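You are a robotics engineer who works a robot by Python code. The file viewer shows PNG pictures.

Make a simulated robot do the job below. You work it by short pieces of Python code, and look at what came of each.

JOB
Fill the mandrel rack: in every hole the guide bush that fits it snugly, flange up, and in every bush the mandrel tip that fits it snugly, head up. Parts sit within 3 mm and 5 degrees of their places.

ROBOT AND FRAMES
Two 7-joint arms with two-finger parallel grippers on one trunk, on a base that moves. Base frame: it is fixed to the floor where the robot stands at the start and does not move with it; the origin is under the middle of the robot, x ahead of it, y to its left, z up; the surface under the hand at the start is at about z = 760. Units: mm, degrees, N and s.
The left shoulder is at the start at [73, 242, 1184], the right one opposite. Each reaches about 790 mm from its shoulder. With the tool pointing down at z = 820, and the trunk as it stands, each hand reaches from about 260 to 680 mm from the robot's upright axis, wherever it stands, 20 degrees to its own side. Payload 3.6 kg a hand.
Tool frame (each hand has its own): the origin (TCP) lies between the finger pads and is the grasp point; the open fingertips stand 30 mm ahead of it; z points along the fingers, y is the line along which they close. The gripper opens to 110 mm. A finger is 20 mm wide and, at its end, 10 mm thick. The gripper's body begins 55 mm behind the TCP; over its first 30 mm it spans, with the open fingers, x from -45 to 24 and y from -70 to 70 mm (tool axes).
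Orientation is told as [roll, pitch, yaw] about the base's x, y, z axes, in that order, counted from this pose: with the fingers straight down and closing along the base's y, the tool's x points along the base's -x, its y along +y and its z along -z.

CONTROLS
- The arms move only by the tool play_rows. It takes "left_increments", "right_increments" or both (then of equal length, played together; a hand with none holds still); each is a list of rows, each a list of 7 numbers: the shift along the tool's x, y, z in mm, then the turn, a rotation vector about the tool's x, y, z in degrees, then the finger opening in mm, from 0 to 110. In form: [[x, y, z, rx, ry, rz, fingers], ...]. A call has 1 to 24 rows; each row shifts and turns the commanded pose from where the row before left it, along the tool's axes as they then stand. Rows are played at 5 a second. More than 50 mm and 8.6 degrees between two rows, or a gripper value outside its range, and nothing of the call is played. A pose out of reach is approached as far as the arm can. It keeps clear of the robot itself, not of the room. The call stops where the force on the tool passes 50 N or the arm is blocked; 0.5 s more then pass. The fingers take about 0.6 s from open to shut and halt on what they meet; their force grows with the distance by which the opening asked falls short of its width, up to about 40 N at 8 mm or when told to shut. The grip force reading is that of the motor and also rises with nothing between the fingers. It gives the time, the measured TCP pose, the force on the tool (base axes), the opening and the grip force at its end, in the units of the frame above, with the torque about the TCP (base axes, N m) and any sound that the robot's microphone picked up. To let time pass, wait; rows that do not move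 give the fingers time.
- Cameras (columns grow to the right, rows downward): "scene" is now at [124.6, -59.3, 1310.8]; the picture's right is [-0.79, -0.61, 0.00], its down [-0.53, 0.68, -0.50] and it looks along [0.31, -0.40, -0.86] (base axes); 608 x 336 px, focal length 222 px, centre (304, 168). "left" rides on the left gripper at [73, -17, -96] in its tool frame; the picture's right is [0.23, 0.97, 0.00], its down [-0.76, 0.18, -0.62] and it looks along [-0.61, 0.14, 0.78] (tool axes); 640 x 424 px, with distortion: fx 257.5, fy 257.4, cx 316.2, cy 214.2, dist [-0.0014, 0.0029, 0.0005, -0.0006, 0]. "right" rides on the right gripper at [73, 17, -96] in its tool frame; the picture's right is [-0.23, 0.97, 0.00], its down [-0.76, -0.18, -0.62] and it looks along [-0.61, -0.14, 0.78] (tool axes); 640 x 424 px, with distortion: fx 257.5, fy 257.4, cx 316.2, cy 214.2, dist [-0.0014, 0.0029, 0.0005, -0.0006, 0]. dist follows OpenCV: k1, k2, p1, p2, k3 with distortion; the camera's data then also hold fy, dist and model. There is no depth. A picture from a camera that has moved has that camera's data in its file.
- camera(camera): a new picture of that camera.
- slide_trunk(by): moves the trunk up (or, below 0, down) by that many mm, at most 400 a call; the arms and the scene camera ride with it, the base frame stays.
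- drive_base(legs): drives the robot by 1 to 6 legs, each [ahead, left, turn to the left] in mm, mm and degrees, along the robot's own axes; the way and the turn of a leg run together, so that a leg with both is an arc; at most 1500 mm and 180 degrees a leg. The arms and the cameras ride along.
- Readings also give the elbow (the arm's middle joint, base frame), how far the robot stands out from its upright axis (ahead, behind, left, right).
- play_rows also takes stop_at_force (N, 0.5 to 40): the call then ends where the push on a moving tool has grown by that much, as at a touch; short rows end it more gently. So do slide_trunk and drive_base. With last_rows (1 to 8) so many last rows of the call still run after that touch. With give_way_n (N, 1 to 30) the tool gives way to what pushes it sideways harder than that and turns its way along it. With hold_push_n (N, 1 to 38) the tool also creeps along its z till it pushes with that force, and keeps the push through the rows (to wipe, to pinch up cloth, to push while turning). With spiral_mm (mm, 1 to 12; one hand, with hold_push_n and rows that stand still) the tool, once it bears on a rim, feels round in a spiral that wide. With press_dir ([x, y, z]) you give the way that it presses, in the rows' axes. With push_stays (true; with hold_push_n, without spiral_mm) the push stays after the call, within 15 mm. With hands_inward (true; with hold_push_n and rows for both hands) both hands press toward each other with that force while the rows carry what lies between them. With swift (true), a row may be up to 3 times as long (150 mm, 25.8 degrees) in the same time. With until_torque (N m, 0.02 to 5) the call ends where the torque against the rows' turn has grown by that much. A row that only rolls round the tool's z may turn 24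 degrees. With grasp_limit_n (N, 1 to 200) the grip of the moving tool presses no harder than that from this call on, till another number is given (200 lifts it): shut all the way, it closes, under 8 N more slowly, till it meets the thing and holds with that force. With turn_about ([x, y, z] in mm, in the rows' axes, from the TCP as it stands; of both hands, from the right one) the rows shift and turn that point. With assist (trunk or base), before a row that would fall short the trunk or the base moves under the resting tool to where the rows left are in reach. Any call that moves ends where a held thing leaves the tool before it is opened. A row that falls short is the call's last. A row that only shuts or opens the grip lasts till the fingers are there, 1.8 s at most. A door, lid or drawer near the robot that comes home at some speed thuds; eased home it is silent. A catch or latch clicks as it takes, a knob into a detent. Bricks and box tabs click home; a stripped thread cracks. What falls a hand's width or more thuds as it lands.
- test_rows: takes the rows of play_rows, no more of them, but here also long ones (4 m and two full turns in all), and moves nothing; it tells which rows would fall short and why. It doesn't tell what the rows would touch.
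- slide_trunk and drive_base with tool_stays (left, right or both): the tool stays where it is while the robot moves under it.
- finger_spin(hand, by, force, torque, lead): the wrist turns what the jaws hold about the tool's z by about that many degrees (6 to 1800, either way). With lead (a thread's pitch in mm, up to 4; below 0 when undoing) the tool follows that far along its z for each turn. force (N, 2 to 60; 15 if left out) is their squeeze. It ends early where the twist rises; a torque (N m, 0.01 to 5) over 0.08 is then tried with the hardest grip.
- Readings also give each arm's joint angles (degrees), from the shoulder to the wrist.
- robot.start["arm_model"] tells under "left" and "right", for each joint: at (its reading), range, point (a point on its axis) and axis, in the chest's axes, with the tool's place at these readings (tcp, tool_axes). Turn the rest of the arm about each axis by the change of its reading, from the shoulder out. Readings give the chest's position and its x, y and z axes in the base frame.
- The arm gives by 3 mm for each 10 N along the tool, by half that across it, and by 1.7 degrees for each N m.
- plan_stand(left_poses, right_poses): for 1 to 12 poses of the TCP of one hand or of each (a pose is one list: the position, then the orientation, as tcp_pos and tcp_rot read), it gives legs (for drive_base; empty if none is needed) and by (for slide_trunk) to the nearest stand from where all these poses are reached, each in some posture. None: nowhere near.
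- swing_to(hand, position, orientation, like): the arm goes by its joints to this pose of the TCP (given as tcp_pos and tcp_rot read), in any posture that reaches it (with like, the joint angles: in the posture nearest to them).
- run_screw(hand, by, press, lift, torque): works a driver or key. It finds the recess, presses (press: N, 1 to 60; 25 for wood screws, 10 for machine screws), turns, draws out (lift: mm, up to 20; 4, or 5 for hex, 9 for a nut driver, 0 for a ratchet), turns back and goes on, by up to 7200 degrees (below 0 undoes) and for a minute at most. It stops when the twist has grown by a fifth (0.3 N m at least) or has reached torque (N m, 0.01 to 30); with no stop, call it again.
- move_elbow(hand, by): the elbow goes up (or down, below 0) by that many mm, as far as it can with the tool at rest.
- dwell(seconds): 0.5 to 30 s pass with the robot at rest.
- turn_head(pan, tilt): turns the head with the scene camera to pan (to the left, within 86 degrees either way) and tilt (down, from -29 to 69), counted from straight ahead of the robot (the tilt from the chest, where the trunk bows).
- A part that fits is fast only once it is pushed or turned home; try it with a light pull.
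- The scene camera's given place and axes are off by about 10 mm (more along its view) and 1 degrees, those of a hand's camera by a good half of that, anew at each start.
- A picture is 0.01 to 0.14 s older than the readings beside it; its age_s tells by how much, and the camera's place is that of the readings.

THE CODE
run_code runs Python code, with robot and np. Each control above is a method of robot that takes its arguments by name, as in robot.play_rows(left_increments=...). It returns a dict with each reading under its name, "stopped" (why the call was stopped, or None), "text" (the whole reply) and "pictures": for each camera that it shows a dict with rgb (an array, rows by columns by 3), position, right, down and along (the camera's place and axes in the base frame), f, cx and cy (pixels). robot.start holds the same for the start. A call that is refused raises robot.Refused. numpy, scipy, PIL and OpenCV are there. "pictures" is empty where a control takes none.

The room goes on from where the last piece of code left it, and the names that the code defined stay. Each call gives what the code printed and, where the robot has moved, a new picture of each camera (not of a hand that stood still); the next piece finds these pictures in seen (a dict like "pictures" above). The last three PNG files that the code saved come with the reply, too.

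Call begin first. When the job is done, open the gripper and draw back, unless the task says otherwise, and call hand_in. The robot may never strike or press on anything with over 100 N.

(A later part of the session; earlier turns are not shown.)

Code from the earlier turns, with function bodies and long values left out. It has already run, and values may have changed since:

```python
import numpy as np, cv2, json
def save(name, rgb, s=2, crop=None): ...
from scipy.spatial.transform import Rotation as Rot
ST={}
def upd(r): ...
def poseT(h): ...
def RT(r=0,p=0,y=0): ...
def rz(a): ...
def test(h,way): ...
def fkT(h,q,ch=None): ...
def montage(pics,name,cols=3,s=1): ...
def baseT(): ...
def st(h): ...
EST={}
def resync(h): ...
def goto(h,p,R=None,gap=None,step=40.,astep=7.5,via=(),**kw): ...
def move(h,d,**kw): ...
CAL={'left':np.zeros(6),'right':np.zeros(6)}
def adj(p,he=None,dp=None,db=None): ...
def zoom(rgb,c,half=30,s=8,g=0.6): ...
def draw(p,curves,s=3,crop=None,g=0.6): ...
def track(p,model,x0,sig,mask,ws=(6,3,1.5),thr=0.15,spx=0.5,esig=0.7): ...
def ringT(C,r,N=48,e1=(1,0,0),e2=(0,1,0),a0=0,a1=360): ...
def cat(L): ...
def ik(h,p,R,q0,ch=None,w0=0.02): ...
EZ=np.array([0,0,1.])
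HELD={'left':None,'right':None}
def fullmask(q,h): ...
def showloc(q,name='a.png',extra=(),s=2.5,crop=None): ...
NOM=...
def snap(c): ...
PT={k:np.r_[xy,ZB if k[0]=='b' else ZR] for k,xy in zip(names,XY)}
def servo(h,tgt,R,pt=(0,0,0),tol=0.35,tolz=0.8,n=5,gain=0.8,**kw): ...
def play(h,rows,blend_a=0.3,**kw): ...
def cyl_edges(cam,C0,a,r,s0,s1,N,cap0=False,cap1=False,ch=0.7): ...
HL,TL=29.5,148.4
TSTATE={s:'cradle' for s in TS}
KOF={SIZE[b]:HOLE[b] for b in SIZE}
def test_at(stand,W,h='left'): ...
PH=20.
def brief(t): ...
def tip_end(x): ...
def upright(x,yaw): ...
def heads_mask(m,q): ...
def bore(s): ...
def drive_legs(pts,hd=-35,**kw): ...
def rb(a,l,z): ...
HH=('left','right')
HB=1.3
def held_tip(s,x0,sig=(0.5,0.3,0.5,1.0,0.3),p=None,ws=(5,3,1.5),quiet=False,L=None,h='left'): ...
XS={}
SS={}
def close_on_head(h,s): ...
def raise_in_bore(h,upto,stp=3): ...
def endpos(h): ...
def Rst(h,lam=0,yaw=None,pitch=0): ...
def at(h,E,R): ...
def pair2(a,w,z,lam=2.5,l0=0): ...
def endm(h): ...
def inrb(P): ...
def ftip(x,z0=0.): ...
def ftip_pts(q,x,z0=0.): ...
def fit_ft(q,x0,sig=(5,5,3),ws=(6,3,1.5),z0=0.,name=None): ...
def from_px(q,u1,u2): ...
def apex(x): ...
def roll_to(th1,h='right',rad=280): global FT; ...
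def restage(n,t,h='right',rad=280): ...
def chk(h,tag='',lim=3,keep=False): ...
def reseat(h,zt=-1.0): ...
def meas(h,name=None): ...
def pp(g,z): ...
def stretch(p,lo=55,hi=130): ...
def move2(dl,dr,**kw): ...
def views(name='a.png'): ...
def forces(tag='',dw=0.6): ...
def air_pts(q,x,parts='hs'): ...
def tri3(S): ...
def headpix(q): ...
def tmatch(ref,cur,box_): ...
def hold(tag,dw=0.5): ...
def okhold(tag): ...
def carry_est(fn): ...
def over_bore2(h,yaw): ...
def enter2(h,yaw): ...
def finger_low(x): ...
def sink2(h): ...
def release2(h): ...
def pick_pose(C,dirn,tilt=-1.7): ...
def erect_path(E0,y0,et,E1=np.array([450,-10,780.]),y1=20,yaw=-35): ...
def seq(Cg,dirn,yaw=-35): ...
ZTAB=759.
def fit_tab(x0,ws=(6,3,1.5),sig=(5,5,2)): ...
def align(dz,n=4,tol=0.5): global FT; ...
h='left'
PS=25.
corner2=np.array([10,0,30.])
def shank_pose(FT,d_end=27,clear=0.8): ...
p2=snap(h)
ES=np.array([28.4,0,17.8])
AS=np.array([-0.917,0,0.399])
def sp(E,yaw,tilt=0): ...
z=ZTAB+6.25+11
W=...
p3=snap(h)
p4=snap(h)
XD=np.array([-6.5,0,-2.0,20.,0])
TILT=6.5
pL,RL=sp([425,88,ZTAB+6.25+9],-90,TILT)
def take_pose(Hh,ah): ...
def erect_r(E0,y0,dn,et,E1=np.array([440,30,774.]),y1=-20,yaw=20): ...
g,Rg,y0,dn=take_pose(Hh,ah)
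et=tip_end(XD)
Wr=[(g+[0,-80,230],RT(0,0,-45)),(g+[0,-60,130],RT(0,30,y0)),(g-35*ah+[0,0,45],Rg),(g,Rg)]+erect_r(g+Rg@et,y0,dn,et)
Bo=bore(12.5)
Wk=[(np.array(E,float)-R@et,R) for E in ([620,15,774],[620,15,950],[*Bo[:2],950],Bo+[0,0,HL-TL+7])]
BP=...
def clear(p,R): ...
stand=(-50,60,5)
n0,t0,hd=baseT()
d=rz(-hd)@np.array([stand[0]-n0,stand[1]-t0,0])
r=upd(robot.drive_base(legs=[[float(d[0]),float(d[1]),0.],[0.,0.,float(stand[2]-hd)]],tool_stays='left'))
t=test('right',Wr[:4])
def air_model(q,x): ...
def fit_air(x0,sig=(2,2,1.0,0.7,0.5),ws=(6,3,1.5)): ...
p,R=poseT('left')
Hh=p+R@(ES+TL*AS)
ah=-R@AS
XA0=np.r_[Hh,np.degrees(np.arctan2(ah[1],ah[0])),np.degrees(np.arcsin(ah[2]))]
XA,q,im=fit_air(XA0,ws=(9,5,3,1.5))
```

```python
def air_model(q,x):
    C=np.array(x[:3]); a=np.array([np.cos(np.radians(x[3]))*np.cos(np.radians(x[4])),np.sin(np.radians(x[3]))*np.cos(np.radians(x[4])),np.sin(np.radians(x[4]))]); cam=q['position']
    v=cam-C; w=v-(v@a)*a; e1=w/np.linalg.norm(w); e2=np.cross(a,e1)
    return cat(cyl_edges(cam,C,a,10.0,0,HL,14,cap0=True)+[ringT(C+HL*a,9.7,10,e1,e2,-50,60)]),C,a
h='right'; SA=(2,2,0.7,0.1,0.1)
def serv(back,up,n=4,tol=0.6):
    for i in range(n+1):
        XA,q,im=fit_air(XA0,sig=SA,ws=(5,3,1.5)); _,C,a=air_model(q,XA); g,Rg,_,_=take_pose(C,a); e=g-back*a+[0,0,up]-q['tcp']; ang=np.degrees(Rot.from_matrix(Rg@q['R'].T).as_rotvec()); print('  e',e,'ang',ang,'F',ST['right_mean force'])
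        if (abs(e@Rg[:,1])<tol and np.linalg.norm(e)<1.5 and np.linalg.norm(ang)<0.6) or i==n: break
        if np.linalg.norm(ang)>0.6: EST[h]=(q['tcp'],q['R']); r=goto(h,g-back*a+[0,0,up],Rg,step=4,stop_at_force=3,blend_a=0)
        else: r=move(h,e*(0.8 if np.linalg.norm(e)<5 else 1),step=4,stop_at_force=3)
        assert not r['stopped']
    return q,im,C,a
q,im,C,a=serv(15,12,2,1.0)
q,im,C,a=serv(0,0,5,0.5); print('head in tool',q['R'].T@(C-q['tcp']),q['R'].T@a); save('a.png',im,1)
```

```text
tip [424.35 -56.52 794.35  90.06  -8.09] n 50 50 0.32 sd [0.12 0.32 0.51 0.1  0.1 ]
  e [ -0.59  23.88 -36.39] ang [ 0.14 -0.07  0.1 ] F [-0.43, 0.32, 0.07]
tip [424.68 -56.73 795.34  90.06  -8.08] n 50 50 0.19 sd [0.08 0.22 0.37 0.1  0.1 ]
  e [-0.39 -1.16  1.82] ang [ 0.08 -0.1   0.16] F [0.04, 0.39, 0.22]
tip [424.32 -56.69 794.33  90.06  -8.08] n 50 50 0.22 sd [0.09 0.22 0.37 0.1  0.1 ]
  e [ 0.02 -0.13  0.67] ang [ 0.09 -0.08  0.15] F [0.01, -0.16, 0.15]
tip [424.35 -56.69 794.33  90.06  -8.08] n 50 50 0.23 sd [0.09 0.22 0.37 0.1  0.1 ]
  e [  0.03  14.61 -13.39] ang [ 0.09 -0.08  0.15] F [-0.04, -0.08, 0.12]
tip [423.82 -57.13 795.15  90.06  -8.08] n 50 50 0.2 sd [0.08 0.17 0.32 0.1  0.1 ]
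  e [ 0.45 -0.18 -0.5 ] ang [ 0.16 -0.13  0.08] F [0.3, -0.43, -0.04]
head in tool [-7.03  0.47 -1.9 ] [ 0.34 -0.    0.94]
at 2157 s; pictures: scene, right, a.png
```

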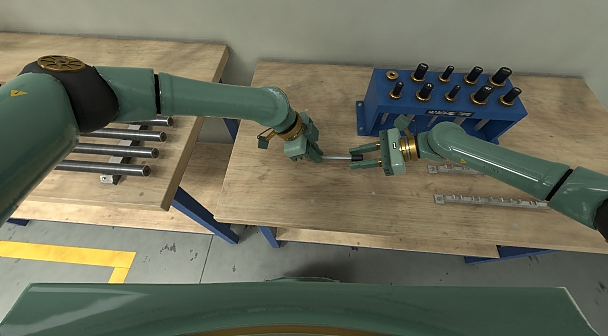

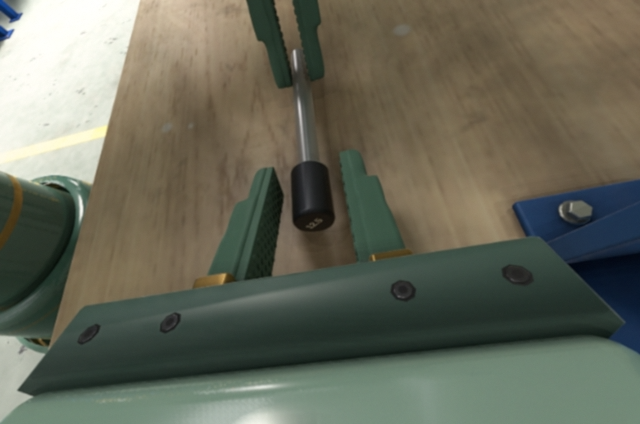

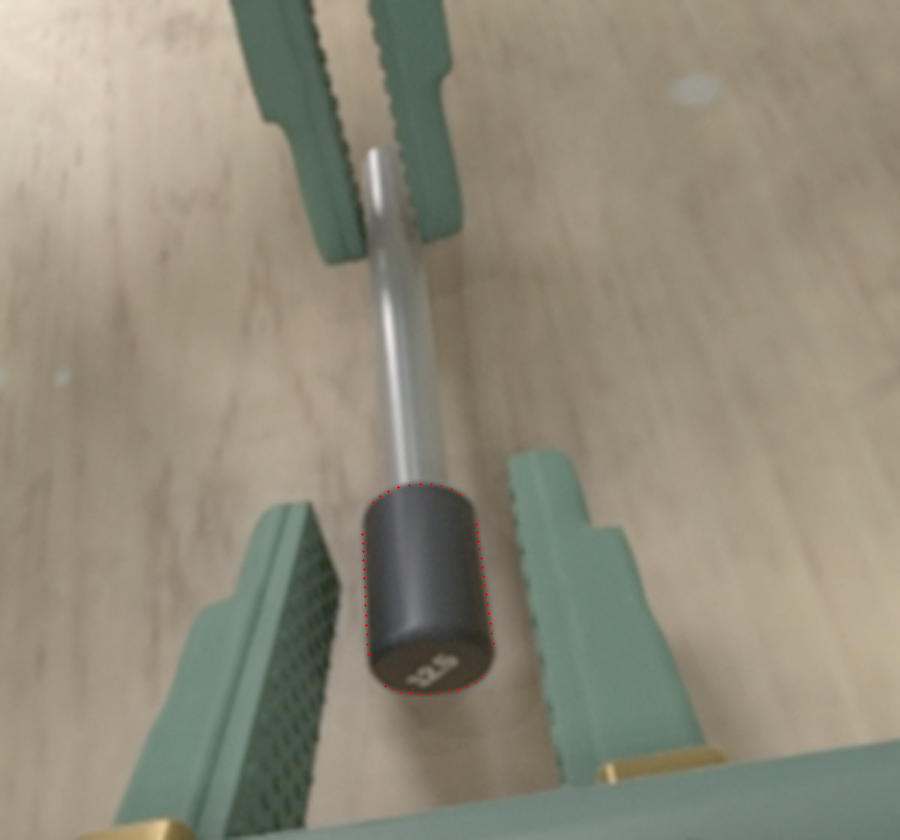

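```python
move('right',EST['right'][1]@np.array([-1.6,0.4,1.2]),step=0.8,stop_at_force=3)
play('right',[[0,0,0,0,0,0,0]],blend_a=0,grasp_limit_n=200); print('gap',ST['right_finger_gap'],'grip',ST['right_grip_force'],ST['right_ft_force'],ST['left_ft_force'])
assert abs(ST['right_finger_gap']-19.7)<0.9 and ST['right_grip_force']>35
play('left',[[0,0,0,0,0,0,34]],blend_a=0); HELD['left']=None
r=move('left',[0,25,45],step=5,stop_at_force=4); assert not r['stopped']
goto('left',rb(380,330,1090),RT(0,-20,5),via=[(EST['left'][0]+[0,30,170],EST['left'][1])],step=30)
SS['right']=12.5; TSTATE[12.5]='hand'; h='right'
x,im0,info=held_tip(12.5,np.array([-5.5,0,-3.1,20,0]),sig=(0.8,0.3,1,0.6,0.15),h=h,ws=(4,2.5,1.5)); XS[h]=x; print(ST['right_mean force'],ST['right_wrist_torque'])
p0,R=EST[h]; goto(h,p0,R,via=[(p0+[0,0,8*(i%2==0)],R) for i in range(15)],step=9,blend_a=0); upd(robot.dwell(seconds=4))
im1=chk(h,'test'); montage([im0,im1],'a.png',2,0.8)
```

```text
gap 19.7 grip 39.9 [1.8, -0.6, 0.3] [-1.6, -0.1, -1.7]
held right 12.5 [-5.2   0.02 -4.5  19.52  0.16] end [ 44.39   0.45 135.38] n 92 94 rms 0.24 gap 19.7
[-0.27, -0.31, -0.05] [-0.08, 0.06, -0.02]
  chk right test t 2174.8 d [ 0.16 -0.04 -0.19 -0.07 -0.  ] n 88 gap 19.7
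at 2175 s; pictures: scene, right, left, a.png
```

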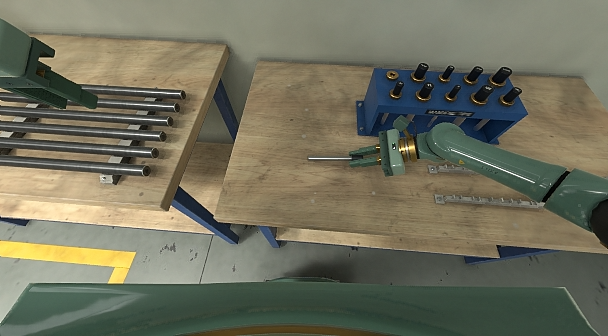

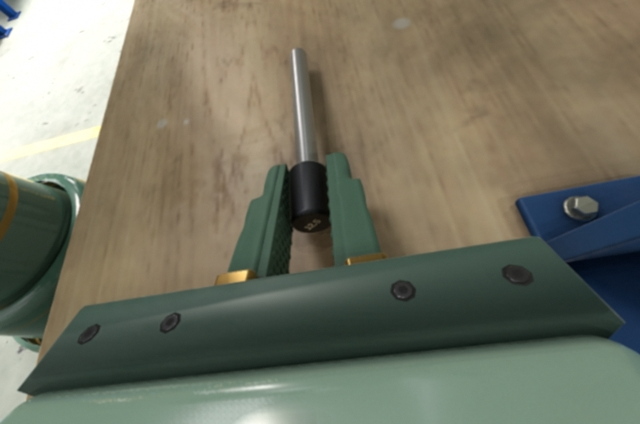

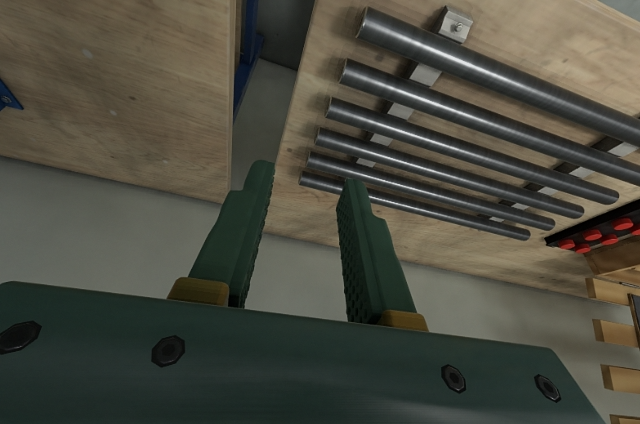

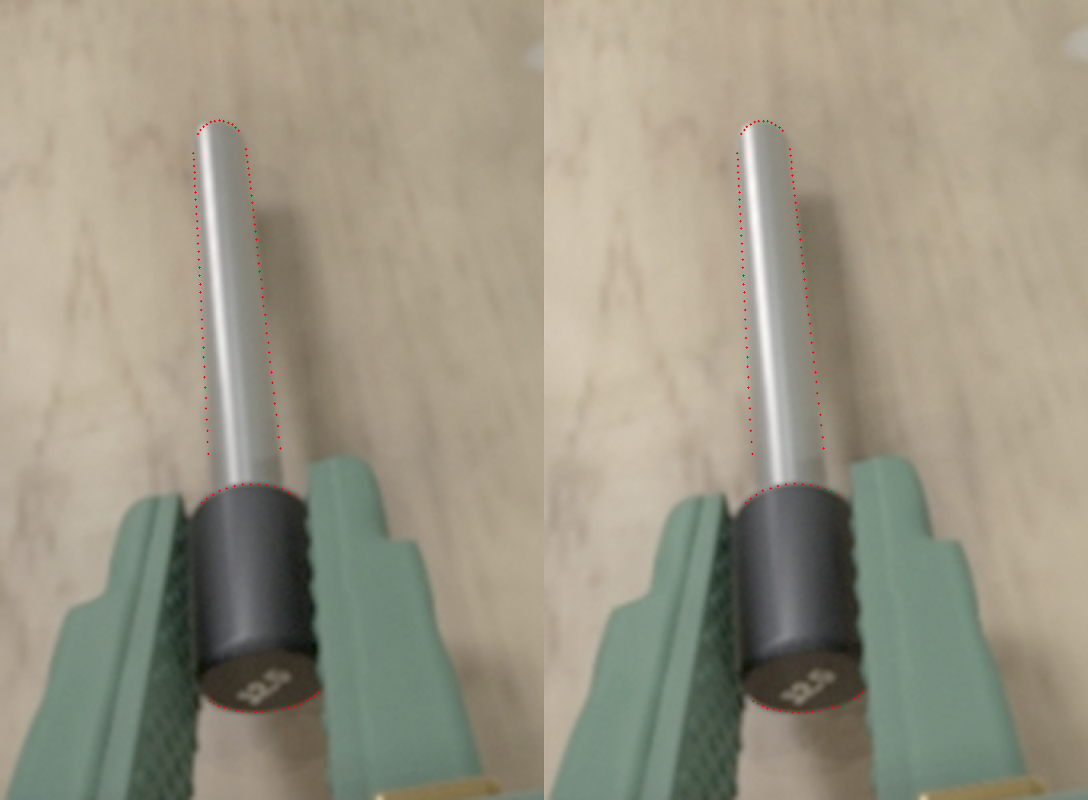

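```python
upd(robot.dwell(seconds=1)); print(ST['right_mean force'],ST['right_wrist_torque'],endm(h),st(h),ST['right_joint angles'])
move(h,[0,0,12],step=4); upd(robot.dwell(seconds=1)); print(ST['right_mean force'],ST['right_wrist_torque'],endm(h))
et=tip_end(XS[h]); E0=endpos(h); R0_=EST[h][1]; E0b=np.array([425,E0[1]+95,778.])
Wr=[(E0b-R0_@et,R0_)]+erect_r(E0b,-90,8,et,E1=np.array([470,90,774.])); R=Wr[-1][1]; Ri=upright(XS[h],20)
Wk=[(np.array(E,float)-Ri@et,Ri) for E in ([620,20,774],[620,20,950],[*Bo[:2],950],Bo+[0,0,HL-TL+7])]
print([tuple(map(float,clear(*w))) for w in Wr+Wk]); print(test(h,Wr+Wk))
qq=np.array(ST['right_joint angles'])
for p,R in Wr+Wk:
    qq,e=ik('right',p,R,qq); pts=fkT('right',qq)[2]; print(p.round(),qq.round(),round(e,1),'elbow',pts[3].round(),'wrist',pts[5].round())
```

```text
[-0.2, 0.01, -1.54] [-0.08, 0.04, 0.03] [425.19  87.89 770.26] [424.72 -52.31 795.6   -0.3   61.6  -90.3 ] [47.7, 47.9, -71.1, 83.3, 144.9, -51.2, 98.6]
[-0.02, 0.17, -1.98] [-0.07, -0.02, -0.01] [426.23  89.06 785.36]
[(42.0, 30.0), (43.0, 78.0), (78.0, 123.0), (89.0, 163.0), (100.0, 194.0), (116.0, 207.0), (127.0, 194.0), (119.0, 194.0), (34.0, 195.0), (207.0, 371.0), (200.0, 371.0), (37.0, 208.0)]
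every row is in reach
[424.  43. 802.] [ 53.  38. -77.  84. 134. -40. 107.] 0.0 elbow [ 246. -323. 1003.] wrist [ 424. -124.  892.]
[448.  51. 834.] [ 69.  35. -88.  84. 125. -49. 127.] 0.0 elbow [ 294. -304. 1055.] wrist [464. -90. 960.]
[472.  62. 863.] [ 81.  26. -94.  77. 127. -65. 135.] 0.0 elbow [ 331. -259. 1099.] wrist [ 504.  -41. 1019.]
[490.  77. 886.] [ 89.  16. -99.  68. 128. -79. 136.] 0.0 elbow [ 350. -205. 1133.] wrist [ 522.   17. 1064.]
[495.  91. 904.] [  95.    8. -103.   65.  125.  -88.  135.] 0.0 elbow [ 355. -162. 1159.] wrist [ 511.   72. 1092.]
[486.  97. 914.] [  99.    5. -107.   73.  116.  -90.  135.] 0.0 elbow [ 355. -145. 1180.] wrist [ 469.  109. 1103.]
[466.  91. 916.] [ 102.    7. -111.   89.  101.  -91.  139.] 0.0 elbow [ 356. -154. 1194.] wrist [ 405.  113. 1095.]
[466.  88. 916.] [  98.   17. -106.   97.   90.  -79.   95.] 0.0 elbow [ 354. -207. 1177.] wrist [ 405.   66. 1095.]
[617.  19. 916.] [ 92.  15. -97.  60.  99. -74.  54.] 0.0 elbow [ 353. -200. 1149.] wrist [ 557.   -2. 1095.]
[ 617.   19. 1092.] [109.  16. -93.  60. 117. -93.  58.] 0.0 elbow [ 350. -202. 1242.] wrist [ 557.   -2. 1271.]
[ 632. -123. 1092.] [108.  33. -91.  65. 118. -94.  46.] 0.0 elbow [ 328. -294. 1232.] wrist [ 572. -145. 1271.]
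[ 632. -123.  929.] [ 92.  33. -94.  66. 102. -74.  40.] 0.0 elbow [ 329. -295. 1154.] wrist [ 572. -145. 1108.]
at 2178 s; pictures: scene, right
```

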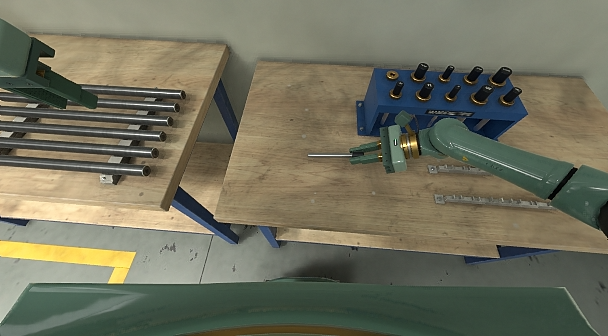

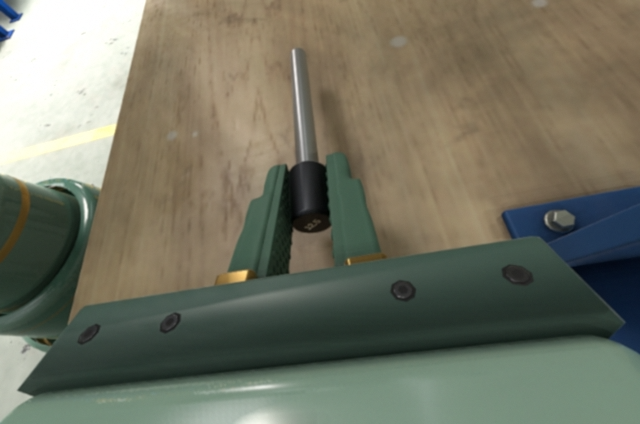

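```python
XR=XS[h].copy()
def chk2(tag,lim=0.9):
    x1,im,info=held_tip(12.5,XR,sig=(1.5,0.3,1.5,1,0.2),quiet=True,ws=(4,2.5,1.5),h='right'); d=x1-XR
    cam=NOM['right'][0]+CAL['right'][:3]; ry_=XR[:3]-cam; ry_/=np.linalg.norm(ry_); dd=d[:3]-(d[:3]@ry_)*ry_
    print('  chk',tag,ST['clock'],'d',d,'across the view %.2f'%np.linalg.norm(dd),'n',info['n'],'gap',ST['right_finger_gap'],'Fz',ST['right_mean force'][2])
    assert info['n']>50 and np.linalg.norm(dd)<lim,'slip?'
    return im
goto(h,*Wr[0],step=10); chk2('left')
goto(h,*Wr[3],via=Wr[1:3],step=12,astep=3.8); chk2('half')
goto(h,*Wr[-1],via=Wr[4:-1],step=12,astep=4.5); ims=[chk2('upright')]
p0,R=EST[h]; goto(h,p0,R,via=[(p0+[8*(i%4==0),0,10*(i%2==0)],R) for i in range(23)],step=13,blend_a=0); upd(robot.dwell(seconds=6))
ims.append(chk2('test')); montage(ims,'a.png',2,0.8); print(endm(h),ST['right_joint angles'])
```

```text
chk left 2180.6 d [ 0.19  0.05 -0.28 -0.1  -0.09] across the view 0.04 n 85 gap 19.7 Fz -2.23
  chk half 2184.3 d [-0.03  0.17 -0.05  0.01 -0.11] across the view 0.17 n 96 gap 19.7 Fz -1.91
  chk upright 2190.1 d [-0.14  0.04  0.09  0.11 -0.17] across the view 0.08 n 99 gap 19.7 Fz -1.74
  chk test 2201.7 d [-0.16  0.04  0.13  0.11 -0.19] across the view 0.08 n 102 gap 19.7 Fz -2.12
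[468.41  90.76 772.99] [98.7, 16.2, -107.4, 96.4, 90.5, -77.5, 94.2]
at 2202 s; pictures: scene, right, a.png
```

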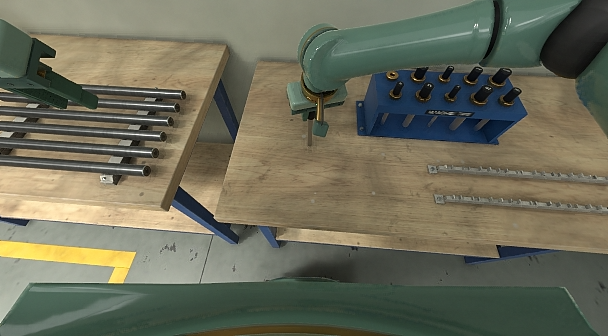

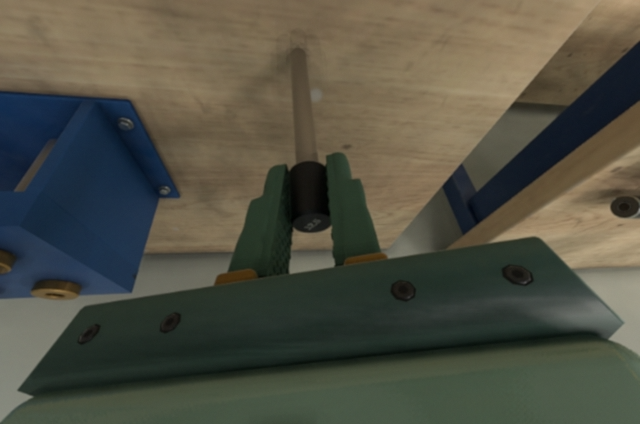

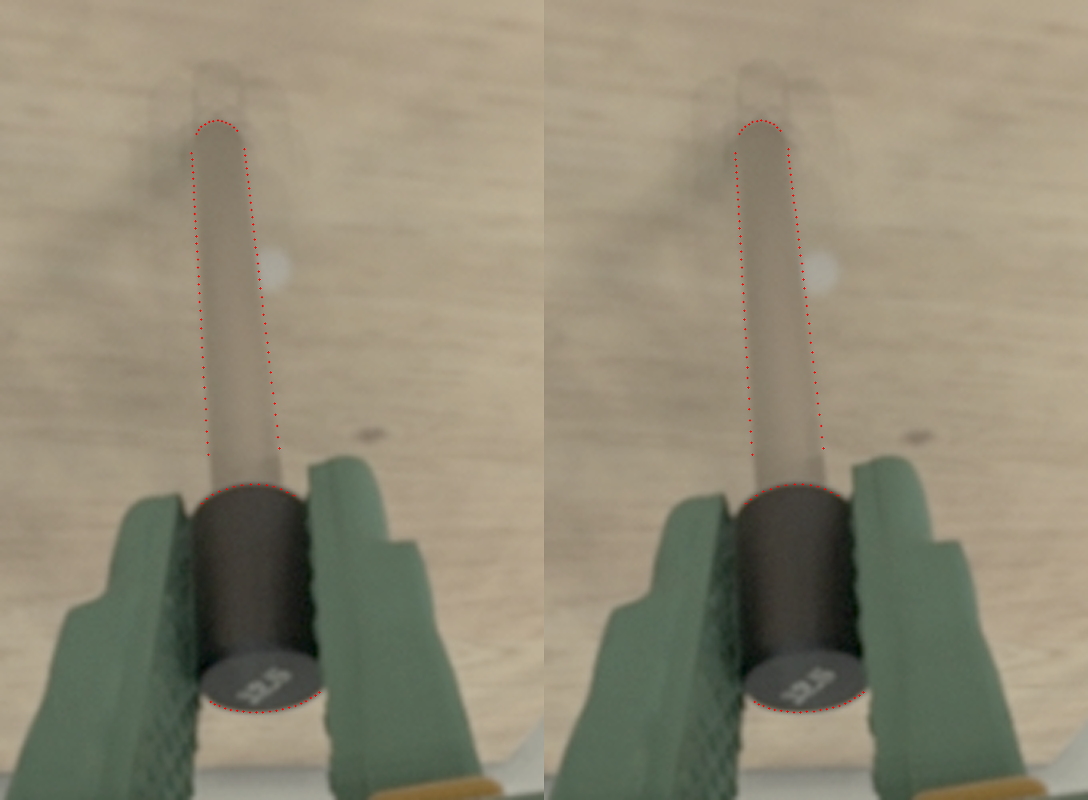

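```python
et=tip_end(XS[h]); Ri=upright(XS[h],20)
goto(h,np.array([630,20,774.])-Ri@et,Ri,step=12); chk2('shift')
goto(h,np.array([632,20,800.])-Ri@et,Ri,step=5); chk2('up 25')
goto(h,np.array([635,20,925.])-Ri@et,Ri,step=8); chk2('up')
goto(h,Bo+[0,0,25]-Ri@et,Ri,step=12); chk2('over')
x,im,info=held_tip(12.5,XS[h],sig=(0.5,0.3,0.5,1.0,0.3),h=h); assert info['n']>60; XS[h]=x; save('b.png',im,0.6); Ri=upright(x,20)
q,e=servo(h,Bo+[0,0,25],Ri,tip_end(x),tol=1.0,tolz=2,n=2,xmask=heads_mask)
q=enter2(h,20); showloc(q,s=2)
```

```text
chk shift 2205.7 d [-0.15  0.06  0.08  0.17 -0.22] across the view 0.10 n 103 gap 19.7 Fz -1.7
  chk up 25 2207.6 d [-0.08  0.05  0.06 -0.01 -0.21] across the view 0.07 n 111 gap 19.7 Fz -2.08
  chk up 2211.7 d [-0.07  0.12  0.03 -0.   -0.21] across the view 0.14 n 108 gap 19.7 Fz -2.1
  chk over 2215.2 d [-0.01  0.11 -0.09  0.09 -0.08] across the view 0.12 n 83 gap 19.7 Fz -1.28
held right 12.5 [-5.22  0.14 -4.56 19.63  0.08] end [ 44.63   0.36 135.21] n 85 106 rms 0.47 gap 19.7
  servo 0 e [ 2.67 -0.36  0.31] ang [-0.03 -0.33 -0.25] n 147 rms 0.37
  servo 1 e [-0.28  0.28 -0.49] ang [-0.05 -0.32 -0.26] n 137 rms 0.38
  servo 0 e [-0.13 -0.63 -1.81] ang [-0.17  0.16  0.26] n 145 rms 0.39
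  servo 1 e [ 0.1  -0.62 -0.43] ang [-0.12  0.19  0.27] n 147 rms 0.39
  servo 2 e [ 0.59 -0.62  0.13] ang [-0.1   0.21  0.29] n 147 rms 0.4
  servo 3 e [-0.07  0.43 -0.3 ] ang [-0.1   0.22  0.28] n 145 rms 0.39
  servo 4 e [ 0.35 -0.55 -0.1 ] ang [-0.07  0.18  0.29] n 145 rms 0.4
  servo 5 e [-0.49  0.37  0.2 ] ang [-0.12  0.17  0.27] n 144 rms 0.39
  servo 6 e [-0.08 -0.69  0.33] ang [-0.09  0.14  0.28] n 148 rms 0.4
end rel bore [ 0.34 -0.1  -8.16] F [0.1, 0.9, -2.4]
at 2228 s; pictures: scene, right, b.png, a.png
```

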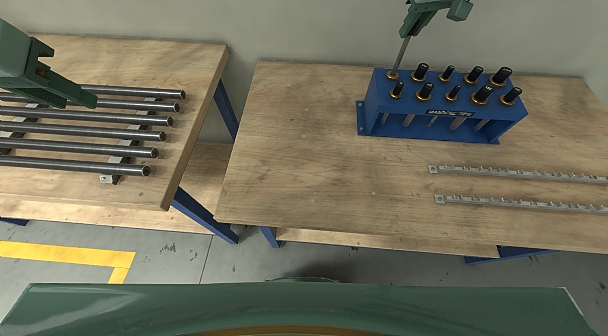

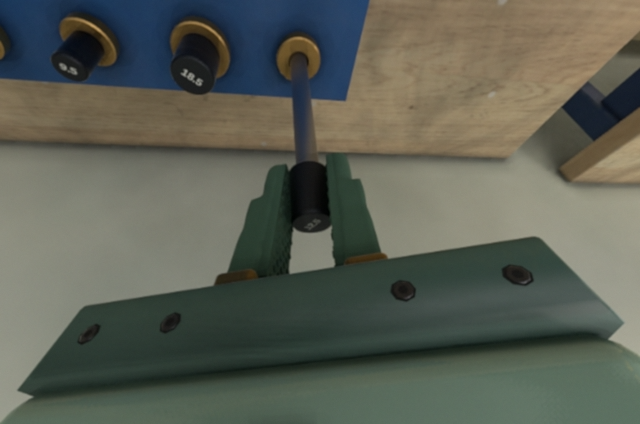

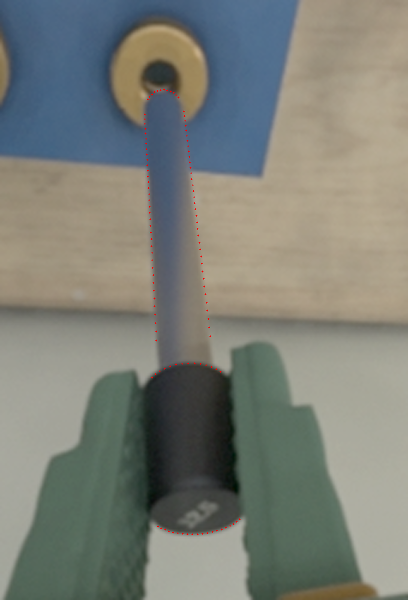

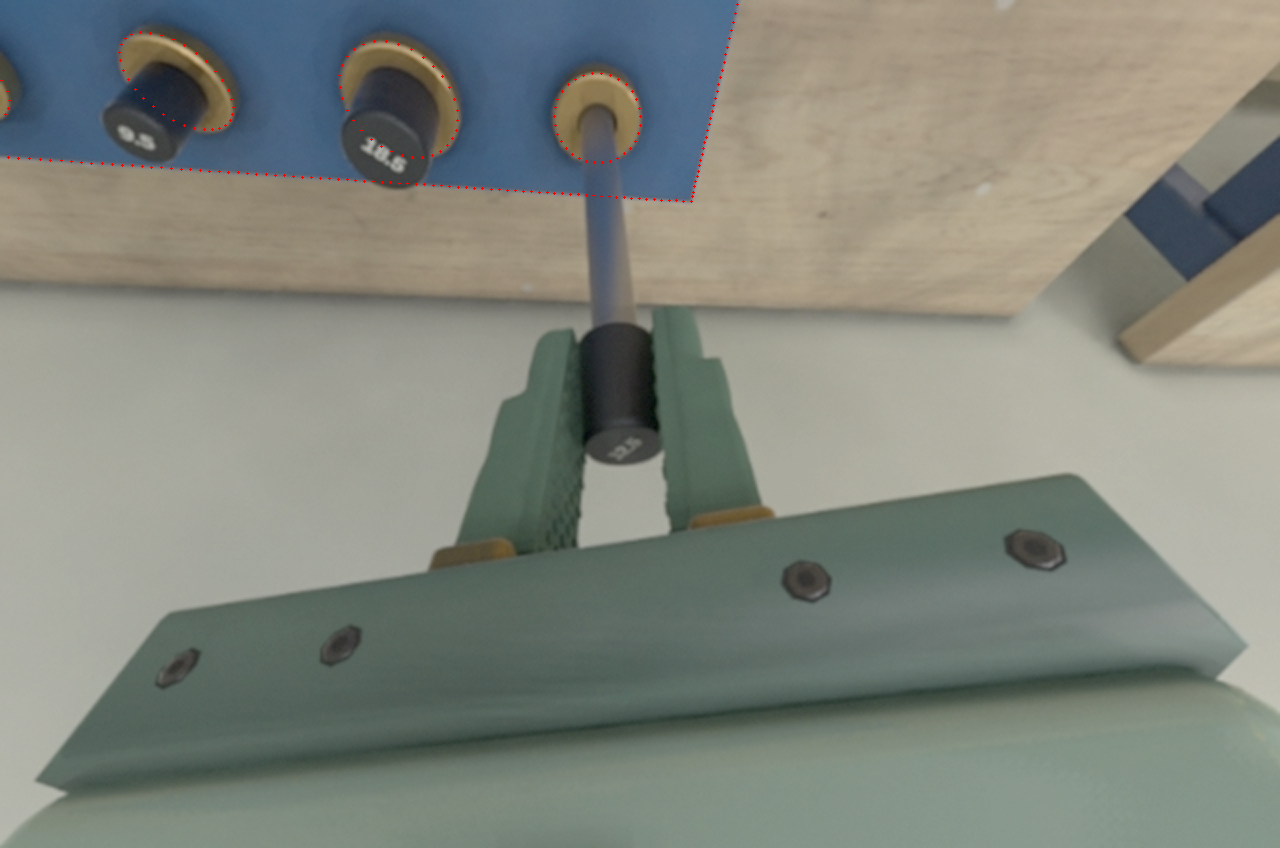

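```python
if sink2('right'): release2('right')
else: print('NOT DOWN')
```

```text
stop at 9.167696750422568
  head underside rel bore [  0.2    0.27 110.76] F [0.2, 0.8, -2.3] n 144
  head underside rel bore [-0.1   0.09 82.69] F [0.1, -0.1, -1.6] n 121
  head underside rel bore [-0.54 -0.46 55.3 ] F [1.9, 1.0, -1.4] n 117
  head underside rel bore [-0.1  -0.1  26.49] F [0.2, 0.5, -3.0] n 95
  head underside rel bore [-0.11  0.08 12.  ] F [0.1, -0.4, -1.2] n 92
  head underside rel bore [-0.27 -0.21 10.55] F [1.4, 0.7, -1.3] n 91
  head underside rel bore [-0.18 -0.29  9.16] F [1.5, 1.3, 0.9] n 94
eased 4.1 [-1.1, 1.0, -1.5]
loc right [-0.74 -0.35  1.06  0.06 -0.18  0.09] n 123 / 144 rms 0.41 vs est [ 2.11 -0.32  0.5 ]
head top vs nominal {11: (0.0, 0), 14: (0.0, 0), 9.5: (1.49, 24), 15.5: (0.0, 0), 18.5: (0.98, 24), 8: (0.0, 0), 17: (0.0, 0), 21.5: (0.0, 0), 20: (0.0, 0), 12.5: (1.16, 20)}
at 2246 s; pictures: scene, right, a.png
```

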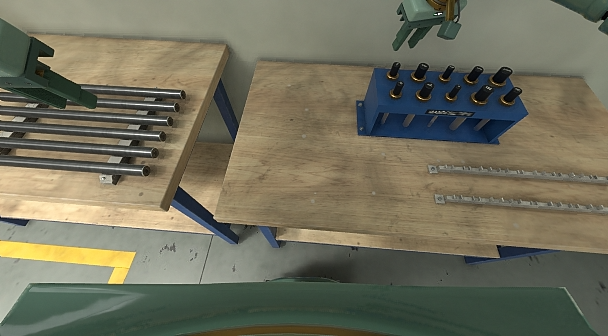

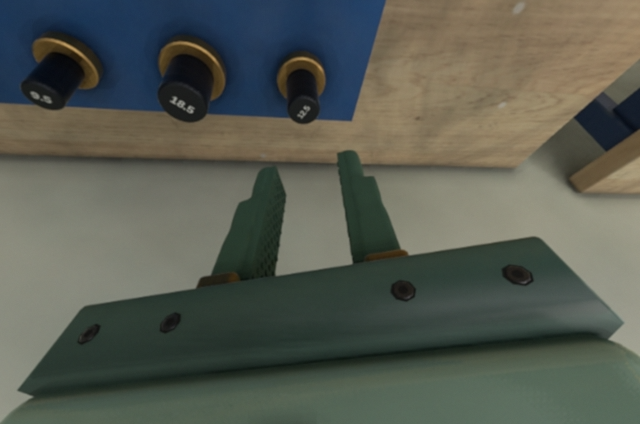

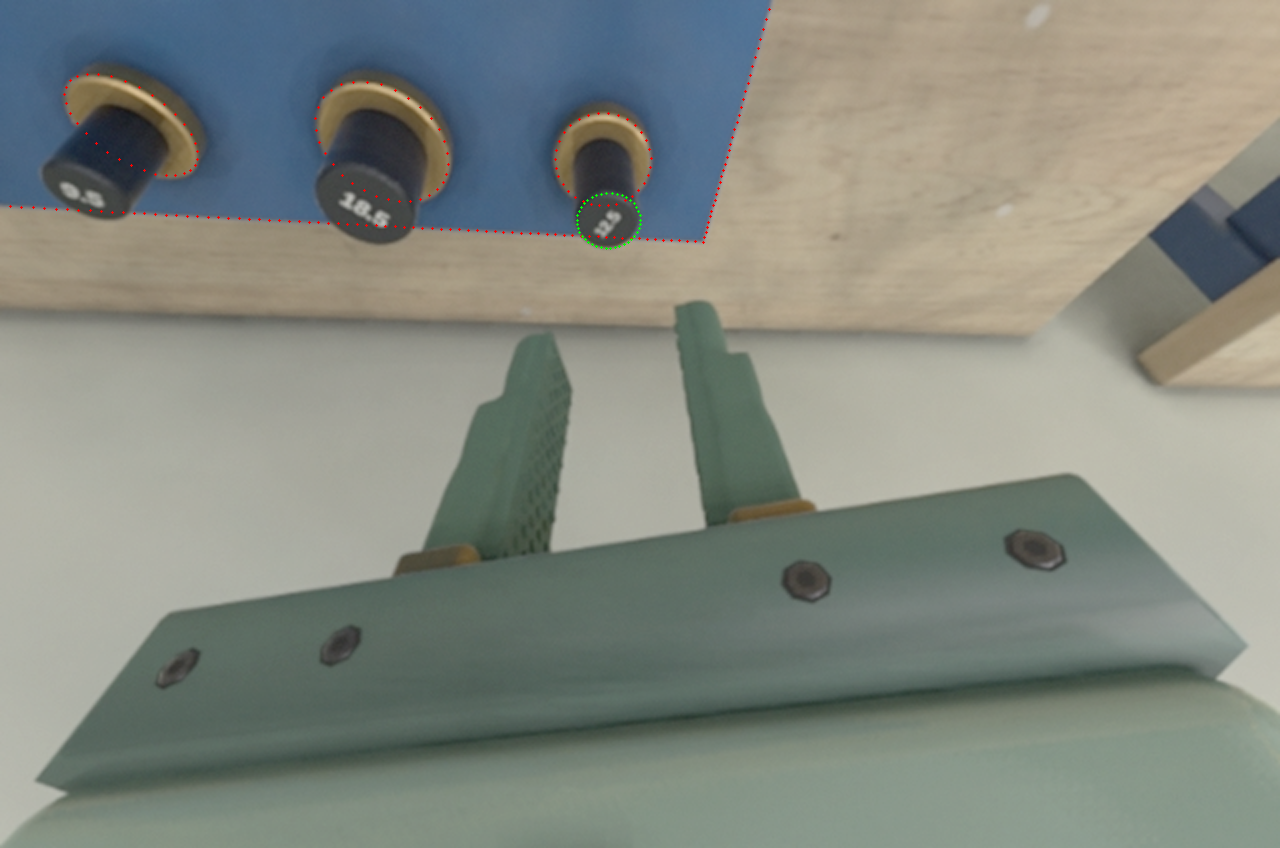

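```python
goto('right',rb(400,-380,1090),RT(0,-PH,5),via=[(EST['right'][0]+[0,0,80],EST['right'][1])],gap=80,step=30)
drive_legs([(-150,60),(-150,-330)],-10)
R=RT(0,-52,-8); VP=[np.array([470,t_,930.]) for t_ in (-150,-230,-300,-375)]
t=test('left',[(VP[0]+[-40,0,120],R)]+[(p,R) for p in VP]); assert 'every' in t,t
goto('left',VP[0]+[-40,0,120],R,gap=110,step=30); SV=[]
for p in VP:
    goto('left',p,R,step=15,blend_a=0.5); upd(robot.dwell(seconds=0.6)); SV.append(adj(snap('left')))
def nominal(q):
    L=[]
    for s_,k in KOF.items():
        c=PT[k]; v=q['position']-c; v[2]=0; v/=np.linalg.norm(v); e=np.cross(EZ,v)
        for zz,rr in ((0,(s_+20)/2),(8.6,(s_+20)/2),(8.6+HL+HB,(s_+8)/2)):
            L+=[c+zz*EZ+sg*rr*e for sg in(-1,1)]
    return np.array(L)
ims=[cv2.rotate(draw(q,[nominal(q)],3,(60,110,600,290)),cv2.ROTATE_180) for q in SV]
montage(ims[:2],'a.png',1); montage(ims[2:],'b.png',1)
```

```text
base [-154.33 -317.96  -10.6 ]
at 2265 s; pictures: scene, right, left, a.png, b.png
```

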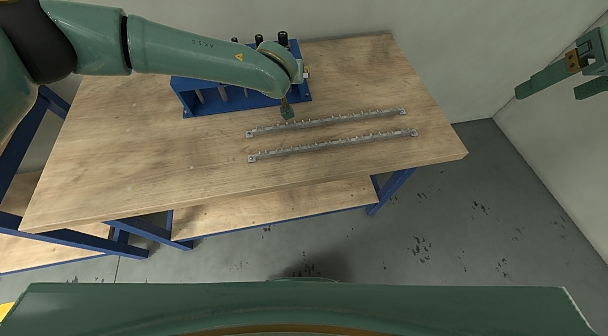

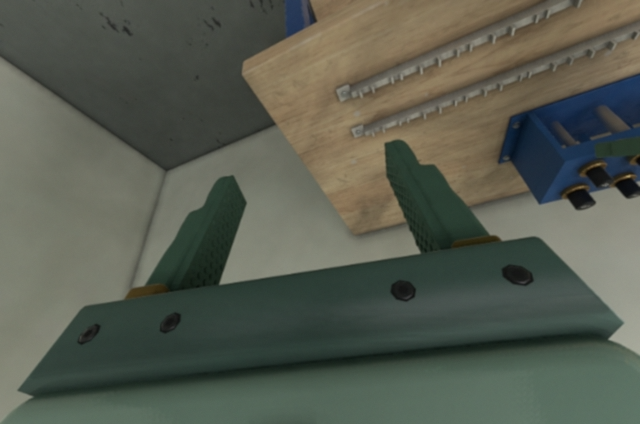

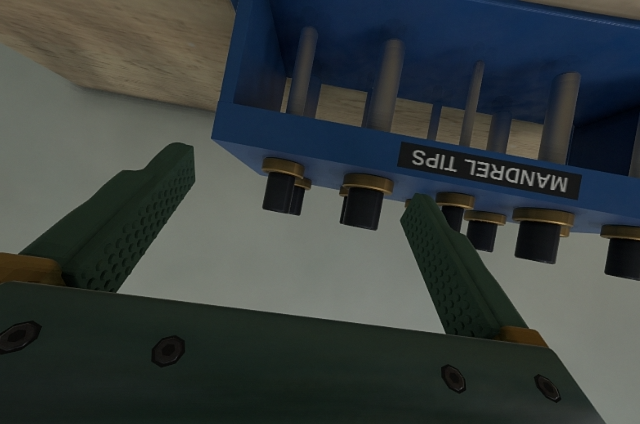

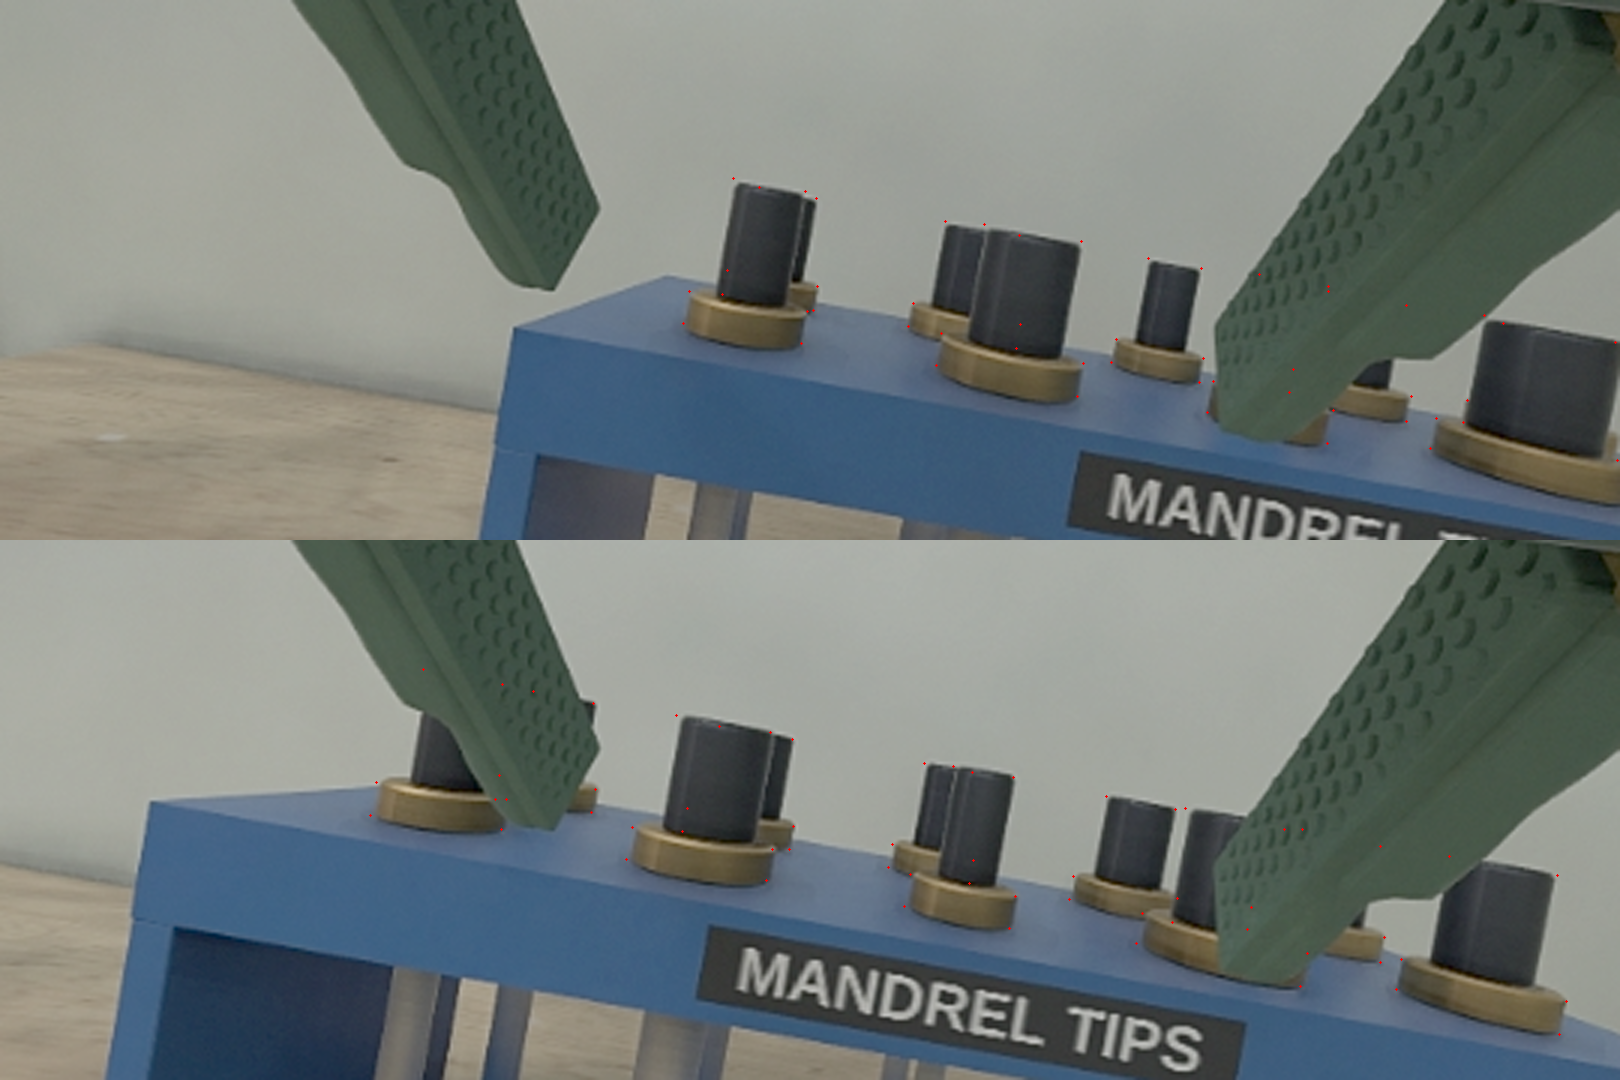

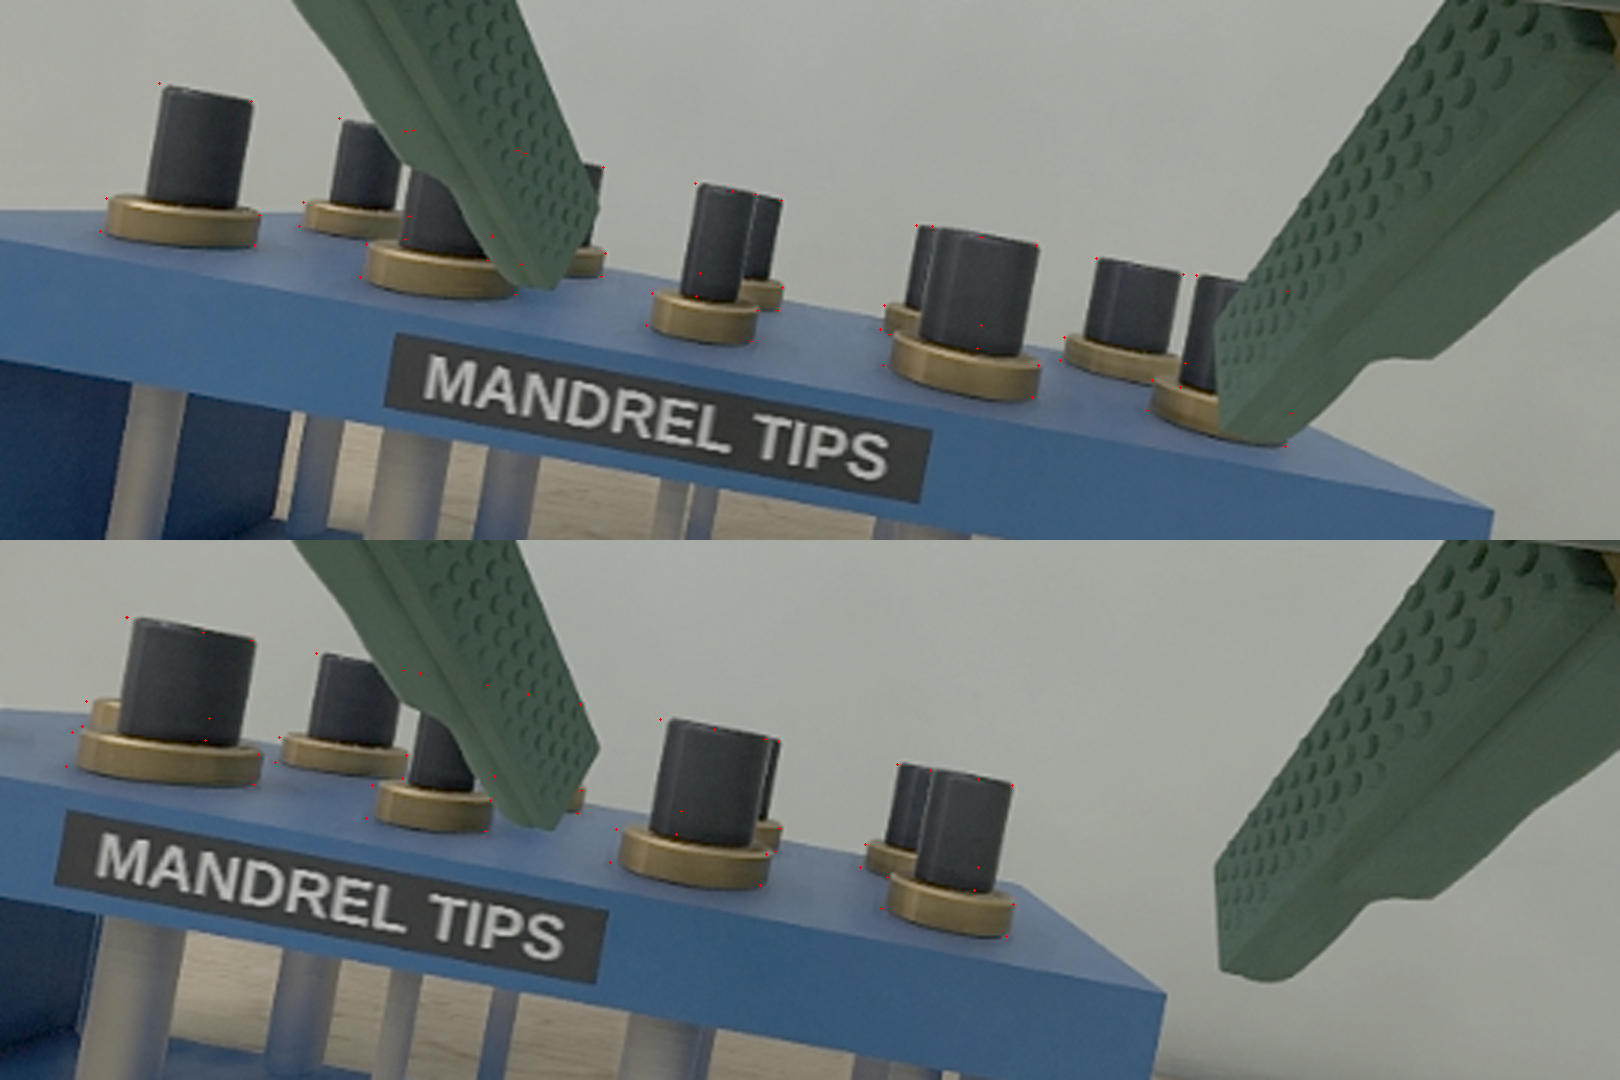

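```python
goto('left',np.array([520,-262,1080.]),RT(0,-15,-8),via=[(EST['left'][0]+[-30,0,130],EST['left'][1])],gap=110,step=30)
upd(robot.dwell(seconds=0.6)); q=adj(snap('left')); save('a.png',cv2.rotate(draw(q,[],3,(90,20,560,240)),cv2.ROTATE_180),1)
play('right',[[0,0,0,0,0,0,110]],blend_a=0)
goto('left',rb(380,280,1090),RT(0,-20,-10),step=30)
drive_legs([(-350,-260)],0); r=upd(robot.dwell(seconds=2))
print([l for l in r['text'].split('\n') if 'stops' in l or 'heard' in l],ST['left_finger_gap'],ST['right_finger_gap'],st('left'),st('right'))
```

```text
base [-356.12 -254.97   -0.4 ]
['stops so far: 1, the hardest at 56 N'] 110.0 110.1 [  29.42   18.47 1090.      0.3   -20.1     0.4 ] [  50.01 -637.38 1088.2    -0.4   -19.8    -0.2 ]
at 2276 s; pictures: scene, right, left, a.png
```

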